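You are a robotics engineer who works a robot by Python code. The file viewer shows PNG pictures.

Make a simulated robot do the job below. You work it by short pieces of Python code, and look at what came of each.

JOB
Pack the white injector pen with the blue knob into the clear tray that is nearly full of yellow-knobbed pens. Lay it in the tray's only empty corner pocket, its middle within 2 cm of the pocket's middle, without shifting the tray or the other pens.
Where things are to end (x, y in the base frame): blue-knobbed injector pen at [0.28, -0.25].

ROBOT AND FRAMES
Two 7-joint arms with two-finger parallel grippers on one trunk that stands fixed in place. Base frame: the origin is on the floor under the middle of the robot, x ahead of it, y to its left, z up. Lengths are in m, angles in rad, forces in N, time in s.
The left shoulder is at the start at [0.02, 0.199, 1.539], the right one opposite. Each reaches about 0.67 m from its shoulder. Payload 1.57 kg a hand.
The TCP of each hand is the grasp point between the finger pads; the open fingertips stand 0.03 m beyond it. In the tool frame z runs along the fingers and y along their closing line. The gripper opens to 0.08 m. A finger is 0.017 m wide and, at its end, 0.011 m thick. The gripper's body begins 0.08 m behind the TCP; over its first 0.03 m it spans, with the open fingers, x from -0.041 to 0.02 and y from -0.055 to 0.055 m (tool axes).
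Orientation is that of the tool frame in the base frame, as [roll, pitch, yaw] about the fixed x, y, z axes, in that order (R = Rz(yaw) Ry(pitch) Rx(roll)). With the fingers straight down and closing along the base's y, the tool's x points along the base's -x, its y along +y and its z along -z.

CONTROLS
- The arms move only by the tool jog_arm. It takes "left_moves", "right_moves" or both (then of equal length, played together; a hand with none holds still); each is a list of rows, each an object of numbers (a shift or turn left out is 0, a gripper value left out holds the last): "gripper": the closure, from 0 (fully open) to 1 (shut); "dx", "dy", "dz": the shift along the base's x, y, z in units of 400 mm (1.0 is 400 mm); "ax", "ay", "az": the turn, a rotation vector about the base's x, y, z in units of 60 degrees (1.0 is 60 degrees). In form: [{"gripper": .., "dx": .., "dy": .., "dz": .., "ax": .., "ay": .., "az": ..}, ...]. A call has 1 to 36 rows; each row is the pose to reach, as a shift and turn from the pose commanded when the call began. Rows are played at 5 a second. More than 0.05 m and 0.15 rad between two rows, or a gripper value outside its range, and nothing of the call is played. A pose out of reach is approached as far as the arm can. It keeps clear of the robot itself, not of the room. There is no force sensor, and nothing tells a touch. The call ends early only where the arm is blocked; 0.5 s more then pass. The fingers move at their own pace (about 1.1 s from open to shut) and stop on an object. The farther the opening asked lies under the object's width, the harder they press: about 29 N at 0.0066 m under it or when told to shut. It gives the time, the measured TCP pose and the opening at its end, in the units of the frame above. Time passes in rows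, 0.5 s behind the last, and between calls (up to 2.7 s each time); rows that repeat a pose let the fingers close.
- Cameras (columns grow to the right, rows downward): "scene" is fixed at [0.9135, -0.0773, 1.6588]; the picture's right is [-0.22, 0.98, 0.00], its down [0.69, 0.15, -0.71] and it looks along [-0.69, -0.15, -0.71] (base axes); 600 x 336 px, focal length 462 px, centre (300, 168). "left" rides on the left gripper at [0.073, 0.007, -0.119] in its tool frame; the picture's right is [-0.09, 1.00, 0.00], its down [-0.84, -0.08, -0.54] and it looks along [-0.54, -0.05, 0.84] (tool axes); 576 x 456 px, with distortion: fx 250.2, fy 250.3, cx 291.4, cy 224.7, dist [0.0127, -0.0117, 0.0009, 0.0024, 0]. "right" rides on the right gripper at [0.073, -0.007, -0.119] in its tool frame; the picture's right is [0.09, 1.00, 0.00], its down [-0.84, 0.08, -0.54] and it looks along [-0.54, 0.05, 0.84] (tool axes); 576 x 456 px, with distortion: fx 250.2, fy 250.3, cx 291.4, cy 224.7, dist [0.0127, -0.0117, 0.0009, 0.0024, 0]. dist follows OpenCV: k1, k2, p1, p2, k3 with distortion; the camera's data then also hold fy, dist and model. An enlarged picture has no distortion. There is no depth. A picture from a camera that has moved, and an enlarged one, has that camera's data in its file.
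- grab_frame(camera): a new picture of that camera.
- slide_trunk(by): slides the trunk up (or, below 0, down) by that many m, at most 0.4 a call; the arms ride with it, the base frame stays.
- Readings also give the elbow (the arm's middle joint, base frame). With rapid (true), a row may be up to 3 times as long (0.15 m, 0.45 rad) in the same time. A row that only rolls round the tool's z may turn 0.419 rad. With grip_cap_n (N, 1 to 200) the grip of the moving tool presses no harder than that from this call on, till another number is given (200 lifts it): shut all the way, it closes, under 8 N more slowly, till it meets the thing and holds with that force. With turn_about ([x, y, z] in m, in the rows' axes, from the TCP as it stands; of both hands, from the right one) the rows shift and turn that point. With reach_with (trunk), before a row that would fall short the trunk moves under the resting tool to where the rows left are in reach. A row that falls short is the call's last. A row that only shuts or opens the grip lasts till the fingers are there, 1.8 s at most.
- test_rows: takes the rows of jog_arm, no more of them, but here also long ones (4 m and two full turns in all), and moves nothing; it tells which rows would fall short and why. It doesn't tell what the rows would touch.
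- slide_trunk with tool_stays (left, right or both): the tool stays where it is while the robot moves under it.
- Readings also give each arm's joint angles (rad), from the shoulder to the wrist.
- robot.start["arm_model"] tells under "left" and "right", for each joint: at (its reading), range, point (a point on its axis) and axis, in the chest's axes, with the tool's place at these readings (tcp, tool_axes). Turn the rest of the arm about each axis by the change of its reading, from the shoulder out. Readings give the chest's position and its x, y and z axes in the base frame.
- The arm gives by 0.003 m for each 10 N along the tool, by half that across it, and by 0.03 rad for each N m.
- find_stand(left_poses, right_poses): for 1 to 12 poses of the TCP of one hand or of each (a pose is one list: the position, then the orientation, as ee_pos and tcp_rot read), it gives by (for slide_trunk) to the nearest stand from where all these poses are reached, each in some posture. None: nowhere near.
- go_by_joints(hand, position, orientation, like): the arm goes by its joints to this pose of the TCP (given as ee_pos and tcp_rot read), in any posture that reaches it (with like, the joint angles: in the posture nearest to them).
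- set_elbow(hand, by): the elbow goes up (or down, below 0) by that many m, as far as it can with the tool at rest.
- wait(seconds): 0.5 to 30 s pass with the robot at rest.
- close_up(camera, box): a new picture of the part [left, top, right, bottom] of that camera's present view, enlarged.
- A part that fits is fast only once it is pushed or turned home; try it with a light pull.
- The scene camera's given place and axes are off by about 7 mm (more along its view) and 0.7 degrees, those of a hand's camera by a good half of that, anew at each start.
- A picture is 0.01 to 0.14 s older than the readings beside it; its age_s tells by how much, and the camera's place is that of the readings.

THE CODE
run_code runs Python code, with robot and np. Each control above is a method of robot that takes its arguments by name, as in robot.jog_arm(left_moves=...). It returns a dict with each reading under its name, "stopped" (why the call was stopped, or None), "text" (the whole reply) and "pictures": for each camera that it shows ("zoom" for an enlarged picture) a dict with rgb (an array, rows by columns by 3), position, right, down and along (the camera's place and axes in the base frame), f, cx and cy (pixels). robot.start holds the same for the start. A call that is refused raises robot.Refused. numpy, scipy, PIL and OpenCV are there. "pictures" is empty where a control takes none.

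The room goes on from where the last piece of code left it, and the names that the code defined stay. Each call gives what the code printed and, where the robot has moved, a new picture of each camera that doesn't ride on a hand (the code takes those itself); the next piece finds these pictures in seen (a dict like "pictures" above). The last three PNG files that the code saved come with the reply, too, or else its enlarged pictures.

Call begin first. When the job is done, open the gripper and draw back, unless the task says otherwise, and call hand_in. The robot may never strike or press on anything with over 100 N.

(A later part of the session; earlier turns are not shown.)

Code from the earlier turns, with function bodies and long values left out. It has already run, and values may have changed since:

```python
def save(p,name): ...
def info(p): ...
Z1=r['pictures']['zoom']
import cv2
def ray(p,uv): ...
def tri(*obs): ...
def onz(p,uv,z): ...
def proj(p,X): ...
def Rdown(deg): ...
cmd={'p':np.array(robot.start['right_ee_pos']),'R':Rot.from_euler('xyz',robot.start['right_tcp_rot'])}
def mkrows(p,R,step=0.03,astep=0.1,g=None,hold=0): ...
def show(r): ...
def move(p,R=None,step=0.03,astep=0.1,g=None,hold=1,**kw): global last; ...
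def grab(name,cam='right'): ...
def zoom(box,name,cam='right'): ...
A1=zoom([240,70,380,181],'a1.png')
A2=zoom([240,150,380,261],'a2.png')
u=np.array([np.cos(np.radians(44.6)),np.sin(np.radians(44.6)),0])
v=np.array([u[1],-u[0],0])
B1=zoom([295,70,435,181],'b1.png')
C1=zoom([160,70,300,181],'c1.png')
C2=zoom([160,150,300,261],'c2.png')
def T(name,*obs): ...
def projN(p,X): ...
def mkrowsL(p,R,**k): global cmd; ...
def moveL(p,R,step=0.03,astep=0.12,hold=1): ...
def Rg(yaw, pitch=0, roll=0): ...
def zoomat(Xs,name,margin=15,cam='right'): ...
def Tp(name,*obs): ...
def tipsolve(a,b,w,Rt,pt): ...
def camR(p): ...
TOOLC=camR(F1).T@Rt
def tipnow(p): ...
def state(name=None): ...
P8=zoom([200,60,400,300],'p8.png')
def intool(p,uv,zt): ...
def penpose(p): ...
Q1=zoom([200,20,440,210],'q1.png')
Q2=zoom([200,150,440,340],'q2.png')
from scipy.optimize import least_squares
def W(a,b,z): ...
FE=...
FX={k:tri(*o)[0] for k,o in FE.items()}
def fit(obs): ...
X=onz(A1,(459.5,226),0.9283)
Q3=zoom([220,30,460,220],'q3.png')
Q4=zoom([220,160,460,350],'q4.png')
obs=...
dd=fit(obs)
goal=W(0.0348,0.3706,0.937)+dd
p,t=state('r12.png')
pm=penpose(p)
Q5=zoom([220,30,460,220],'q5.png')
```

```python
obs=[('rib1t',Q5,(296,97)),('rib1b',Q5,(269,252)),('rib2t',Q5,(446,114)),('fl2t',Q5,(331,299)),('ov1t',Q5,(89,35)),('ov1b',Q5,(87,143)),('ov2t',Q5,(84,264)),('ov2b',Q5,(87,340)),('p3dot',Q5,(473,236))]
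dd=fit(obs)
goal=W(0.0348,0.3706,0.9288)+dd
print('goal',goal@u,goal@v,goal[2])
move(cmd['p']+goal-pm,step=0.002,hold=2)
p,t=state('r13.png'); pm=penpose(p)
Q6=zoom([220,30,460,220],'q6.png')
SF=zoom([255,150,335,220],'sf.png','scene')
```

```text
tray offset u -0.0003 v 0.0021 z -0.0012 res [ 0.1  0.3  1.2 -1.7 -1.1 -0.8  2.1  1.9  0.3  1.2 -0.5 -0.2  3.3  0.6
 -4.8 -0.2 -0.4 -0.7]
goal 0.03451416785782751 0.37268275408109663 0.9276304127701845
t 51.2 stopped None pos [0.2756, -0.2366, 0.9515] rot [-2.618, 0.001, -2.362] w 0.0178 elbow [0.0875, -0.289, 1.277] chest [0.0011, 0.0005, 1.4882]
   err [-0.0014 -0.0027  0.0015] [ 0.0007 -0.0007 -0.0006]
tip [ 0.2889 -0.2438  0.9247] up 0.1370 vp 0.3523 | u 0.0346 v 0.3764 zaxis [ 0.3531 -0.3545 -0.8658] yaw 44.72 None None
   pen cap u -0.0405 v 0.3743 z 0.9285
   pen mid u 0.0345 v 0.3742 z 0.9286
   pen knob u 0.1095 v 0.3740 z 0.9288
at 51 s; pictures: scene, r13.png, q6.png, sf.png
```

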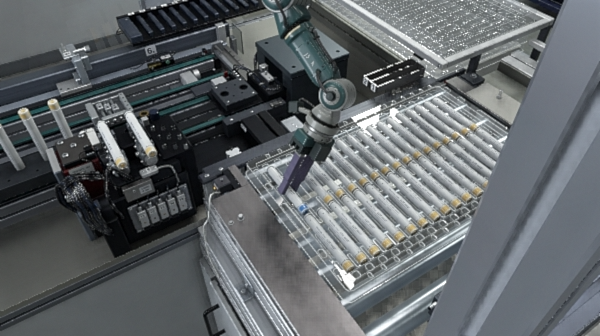

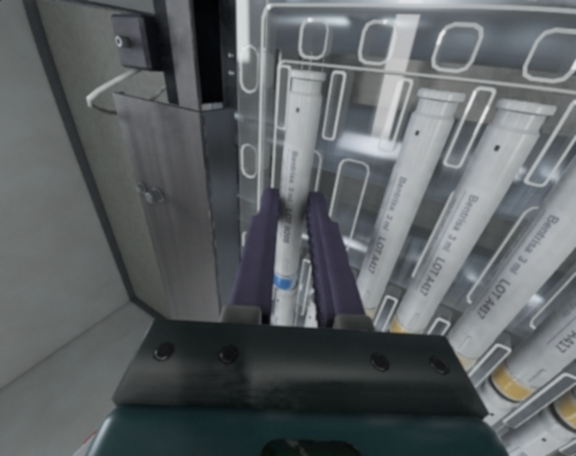

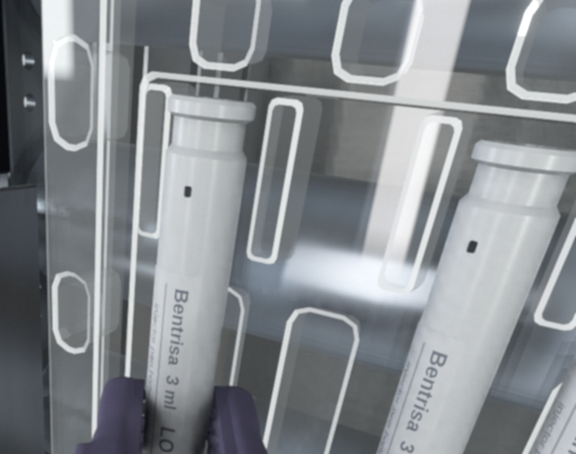

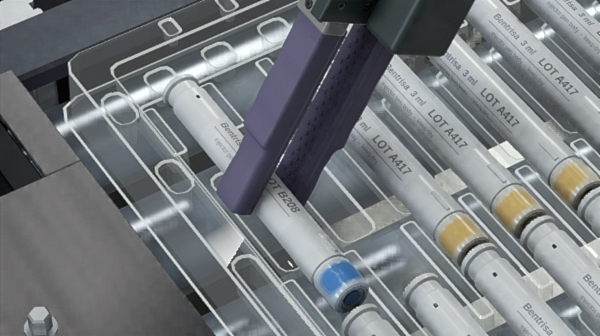

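```python
obs=[('rib0t',Q6,(156,86)),('rib1t',Q6,(286,100)),('rib1b',Q6,(262,262)),('rib2t',Q6,(443,117)),('fl2t',Q6,(324,310)),('ov1t',Q6,(73,37)),('ov1b',Q6,(71,149)),('ov2t',Q6,(70,272)),('ov2b',Q6,(72,351)),('p3dot',Q6,(472,247))]
dd=fit(obs)
Rm=camR(p)@TOOLC
def corners(p,dd,w):
    Rm=camR(p)@TOOLC; t=tipnow(p)
    for nm,y in (('outer',-(w/2+0.011)),('inner',w/2+0.011)):
        X=t+Rm@np.array([0,y,0])-dd; print(nm,w,'v %.4f z %.4f'%(X@v,X[2]))
corners(p,dd,0.0178); corners(p,dd,0.022)
X=pm-dd; print('pen in tray',X@u,X@v,X[2])
```

```text
tray offset u 0.0002 v 0.0029 z -0.0006 res [ 0.6  0.3  1.1  0.9 -0.6 -2.6 -0.8  1.   3.1  1.2 -1.2  0.3 -0.8 -1.
  3.   1.4 -3.5 -0.2 -0.6 -1.2]
outer 0.0178 v 0.3908 z 0.9353
inner 0.0178 v 0.3563 z 0.9154
outer 0.022 v 0.3926 z 0.9363
inner 0.022 v 0.3545 z 0.9143
pen in tray 0.03432956185808457 0.3712754583833625 0.9292154480787256
at 51 s; pictures: none, as the robot has not moved
```

```python
move(cmd['p']-0.001*v-np.array([0,0,0.001]),hold=2)
p,t=state(); corners(p,dd,0.022); pm=penpose(p)
move(cmd['p'],g=0.725,hold=6)
p,t=state('r14.png')
Q7=zoom([220,30,460,220],'q7.png')
SF=zoom([255,150,335,220],'sf.png','scene')
```

```text
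t 51.9 stopped None pos [0.2736, -0.2361, 0.952] rot [-2.615, -0.001, -2.363] w 0.0177 elbow [0.0868, -0.2898, 1.2733] chest [0.0012, 0.0004, 1.4882]
   err [-0.0027 -0.0029  0.003 ] [-0.0028 -0.0014 -0.0016]
tip [ 0.2883 -0.2431  0.9245] up 0.1367 vp 0.3515 | u 0.0345 v 0.3755 zaxis [ 0.3553 -0.3561 -0.8642] yaw 44.80 None None
outer 0.022 v 0.3916 z 0.9362
inner 0.022 v 0.3536 z 0.9141
   pen cap u -0.0405 v 0.3735 z 0.9283
   pen mid u 0.0345 v 0.3733 z 0.9284
   pen knob u 0.1095 v 0.3730 z 0.9285
t 53.7 stopped None pos [0.2744, -0.2357, 0.9528] rot [-2.61, -0.002, -2.362] w 0.0212 elbow [0.0826, -0.286, 1.2743] chest [0.0012, 0.0003, 1.4882]
   err [-0.0019 -0.0025  0.0038] [-0.0071 -0.0042 -0.0006]
tip [ 0.2877 -0.2426  0.9255] up 0.1365 vp 0.3508 | u 0.0345 v 0.3748 zaxis [ 0.3568 -0.3584 -0.8627] yaw 44.75 None None
at 54 s; pictures: scene, r14.png, q7.png, sf.png
```

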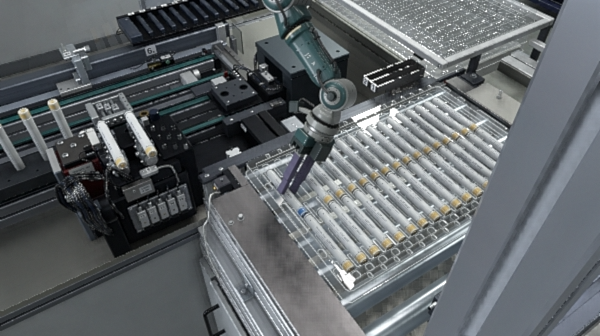

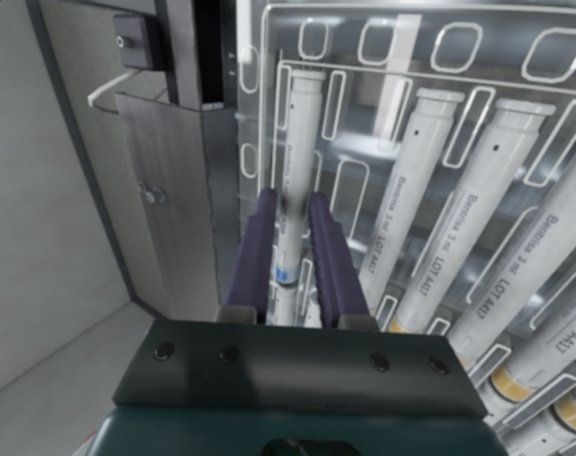

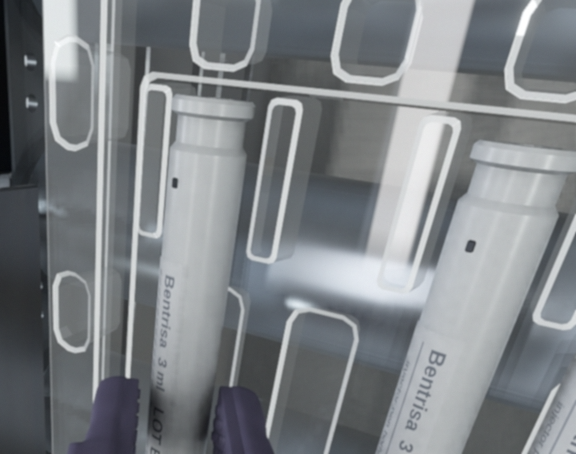

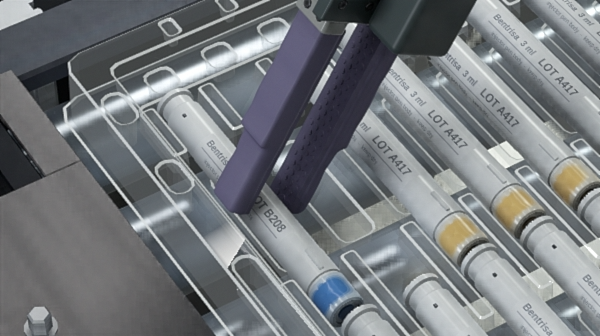

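```python
zt=cmd['R'].as_matrix()[:,2]
move(cmd['p']-0.03*zt,step=0.004,hold=1)
p,t=state()
move(cmd['p']+np.array([0,0,0.05]),step=0.012,hold=0)
move([0.265,-0.262,1.07],Rg(44.6),step=0.015,astep=0.07,g=0.0,hold=4)
p,t=state('r15.png')
E1=zoom([240,70,380,181],'e1.png')
E2=zoom([240,150,380,261],'e2.png')
```

```text
t 55.6 stopped None pos [0.2634, -0.2246, 0.9768] rot [-2.616, 0.0, -2.362] w 0.0217 elbow [0.0788, -0.3015, 1.2779] chest [0.0011, 0.0005, 1.4882]
   err [-0.0024 -0.0021  0.0018] [-0.0014 -0.0014 -0.0006]
tip [ 0.2777 -0.2311  0.9493] up 0.1332 vp 0.3358 | u 0.0355 v 0.3595 zaxis [ 0.3565 -0.3557 -0.864 ] yaw 44.69 None None
t 57.1 stopped None pos [0.2621, -0.2244, 1.0268] rot [-2.616, 0.0, -2.362] w 0.0217 elbow [0.0798, -0.3272, 1.2919] chest [0.0002, 0.0002, 1.4873]
   err [-0.0037 -0.0019  0.0018] [-0.0014 -0.0014 -0.0006]
t 59.5 stopped None pos [0.2633, -0.2652, 1.0708] rot [3.141, -0.001, -2.359] w 0.0797 elbow [0.0915, -0.3842, 1.3517] chest [0.0002, 0.0002, 1.4873]
   err [-0.0017 -0.0032  0.0008] [-0.0003  0.0011  0.0042]
tip [ 0.2641 -0.2611  1.0401] up 0.1069 vp 0.3557 | u 0.0047 v 0.3714 zaxis [-0.0002 -0.0019 -1.    ] yaw 44.93 None None
at 60 s; pictures: scene, r15.png, e1.png, e2.png
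```

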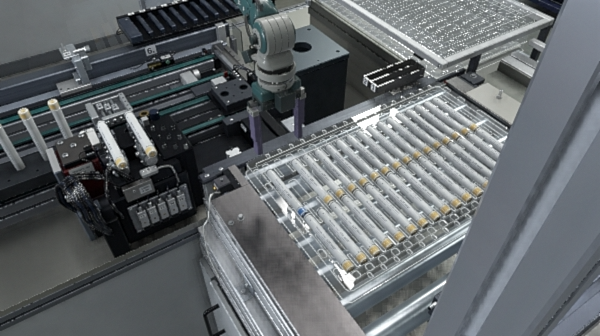

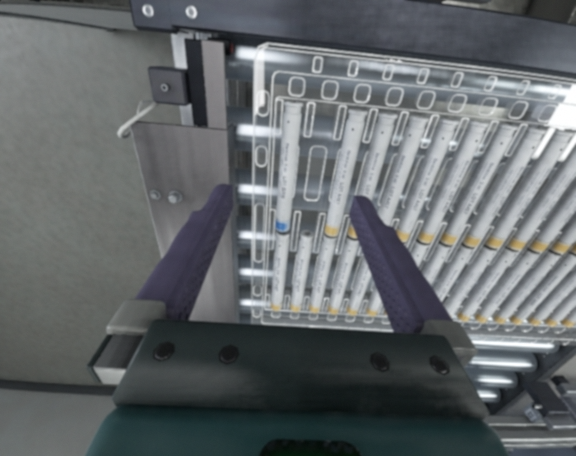

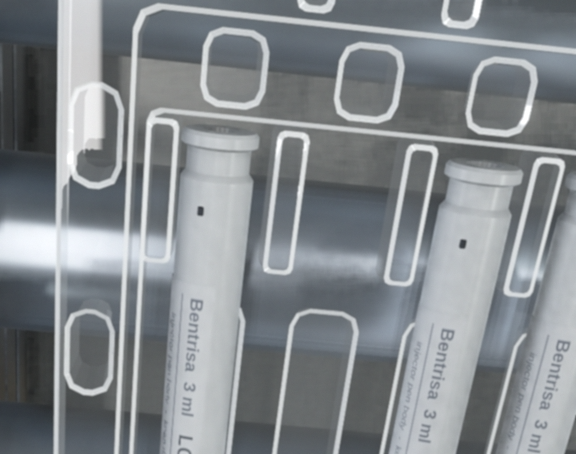

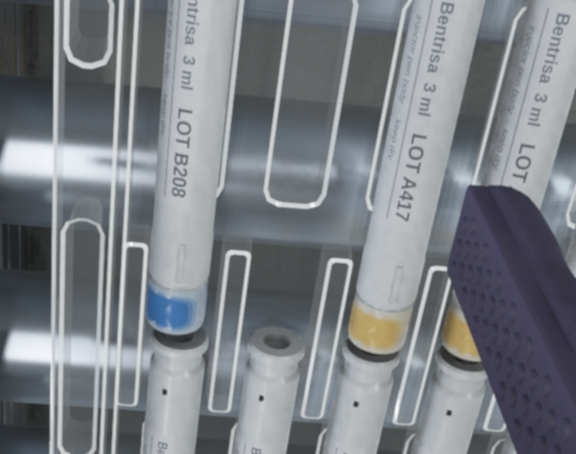

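```python
a=onz(E1,(222,133),0.921); b=onz(E2,(176,320),0.921); m=(a+b)/2
print('pen ends',a,b,'mid',m,'u,v',m@u,m@v,'to target',np.linalg.norm(m[:2]-[0.28,-0.25]))
move([0.2424,-0.2513,1.1731],Rdown(0),step=0.02,astep=0.1,hold=2)
robot.wait(seconds=2)
Zf=zoom([230,140,350,240],'zf.png','scene')
R16=grab('r16.png')
G=zoom([190,60,400,226],'g.png')
def gray(p): return cv2.cvtColor(np.asarray(p['rgb']).astype(np.uint8),cv2.COLOR_RGB2GRAY).astype(np.float32)
g0,g1=gray(Z1),gray(Zf)
for nm,(x0,y0,x1,y1) in {'tray rim':(200,10,400,60),'pens':(400,60,590,250),'near pens':(390,250,590,335),'fixed rail':(5,80,130,180)}.items():
    print(nm,cv2.phaseCorrelate(g0[y0:y1,x0:x1].copy(),g1[y0:y1,x0:x1].copy(),cv2.createHanningWindow((x1-x0,y1-y0),cv2.CV_32F)))
```

```text
pen ends [ 0.234  -0.2954  0.921 ] [ 0.3383 -0.1916  0.921 ] mid [ 0.2862 -0.2435  0.921 ] u,v 0.032798796835213376 0.37427236711889045 to target 0.008976095599527022
t 61.6 stopped None pos [0.239, -0.254, 1.1738] rot [-3.141, 0.004, -3.135] w 0.0797 elbow [0.0771, -0.4073, 1.3847] chest [0.0002, 0.0002, 1.4873]
   err [-0.0034 -0.0027  0.0007] [-0.0006 -0.004   0.0066]
tray rim ((0.04098563155982049, 0.19021103251778726), 0.9771063892364502)
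pens ((-0.06869759630878036, 0.020807050736380006), 0.9690502270435294)
near pens ((-0.20049478108619212, -0.0765528143623726), 0.9746166168318855)
fixed rail ((0.47257857344526855, -0.0013933715413614323), 0.9730238139343261)
at 64 s; pictures: scene, zf.png, r16.png, g.png
```

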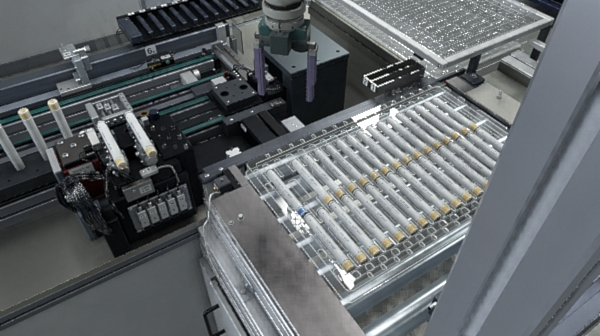

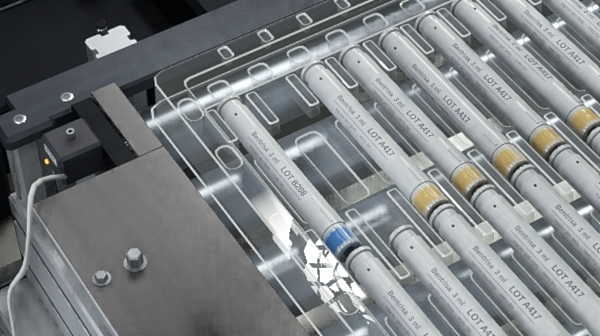

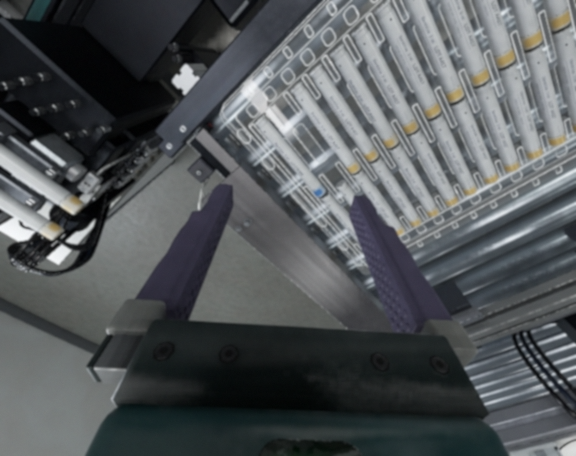

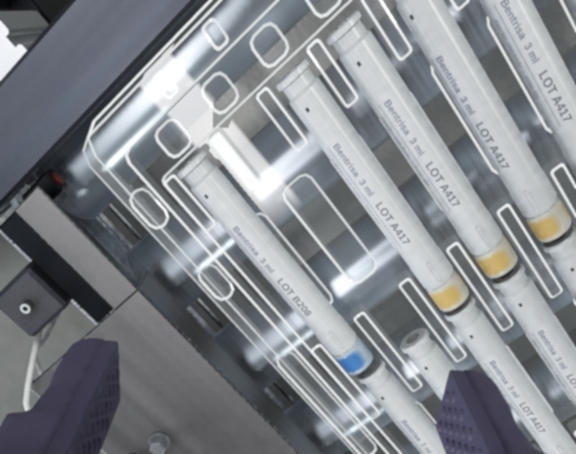

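Request:
hand_in()

```text
Handed in.
```

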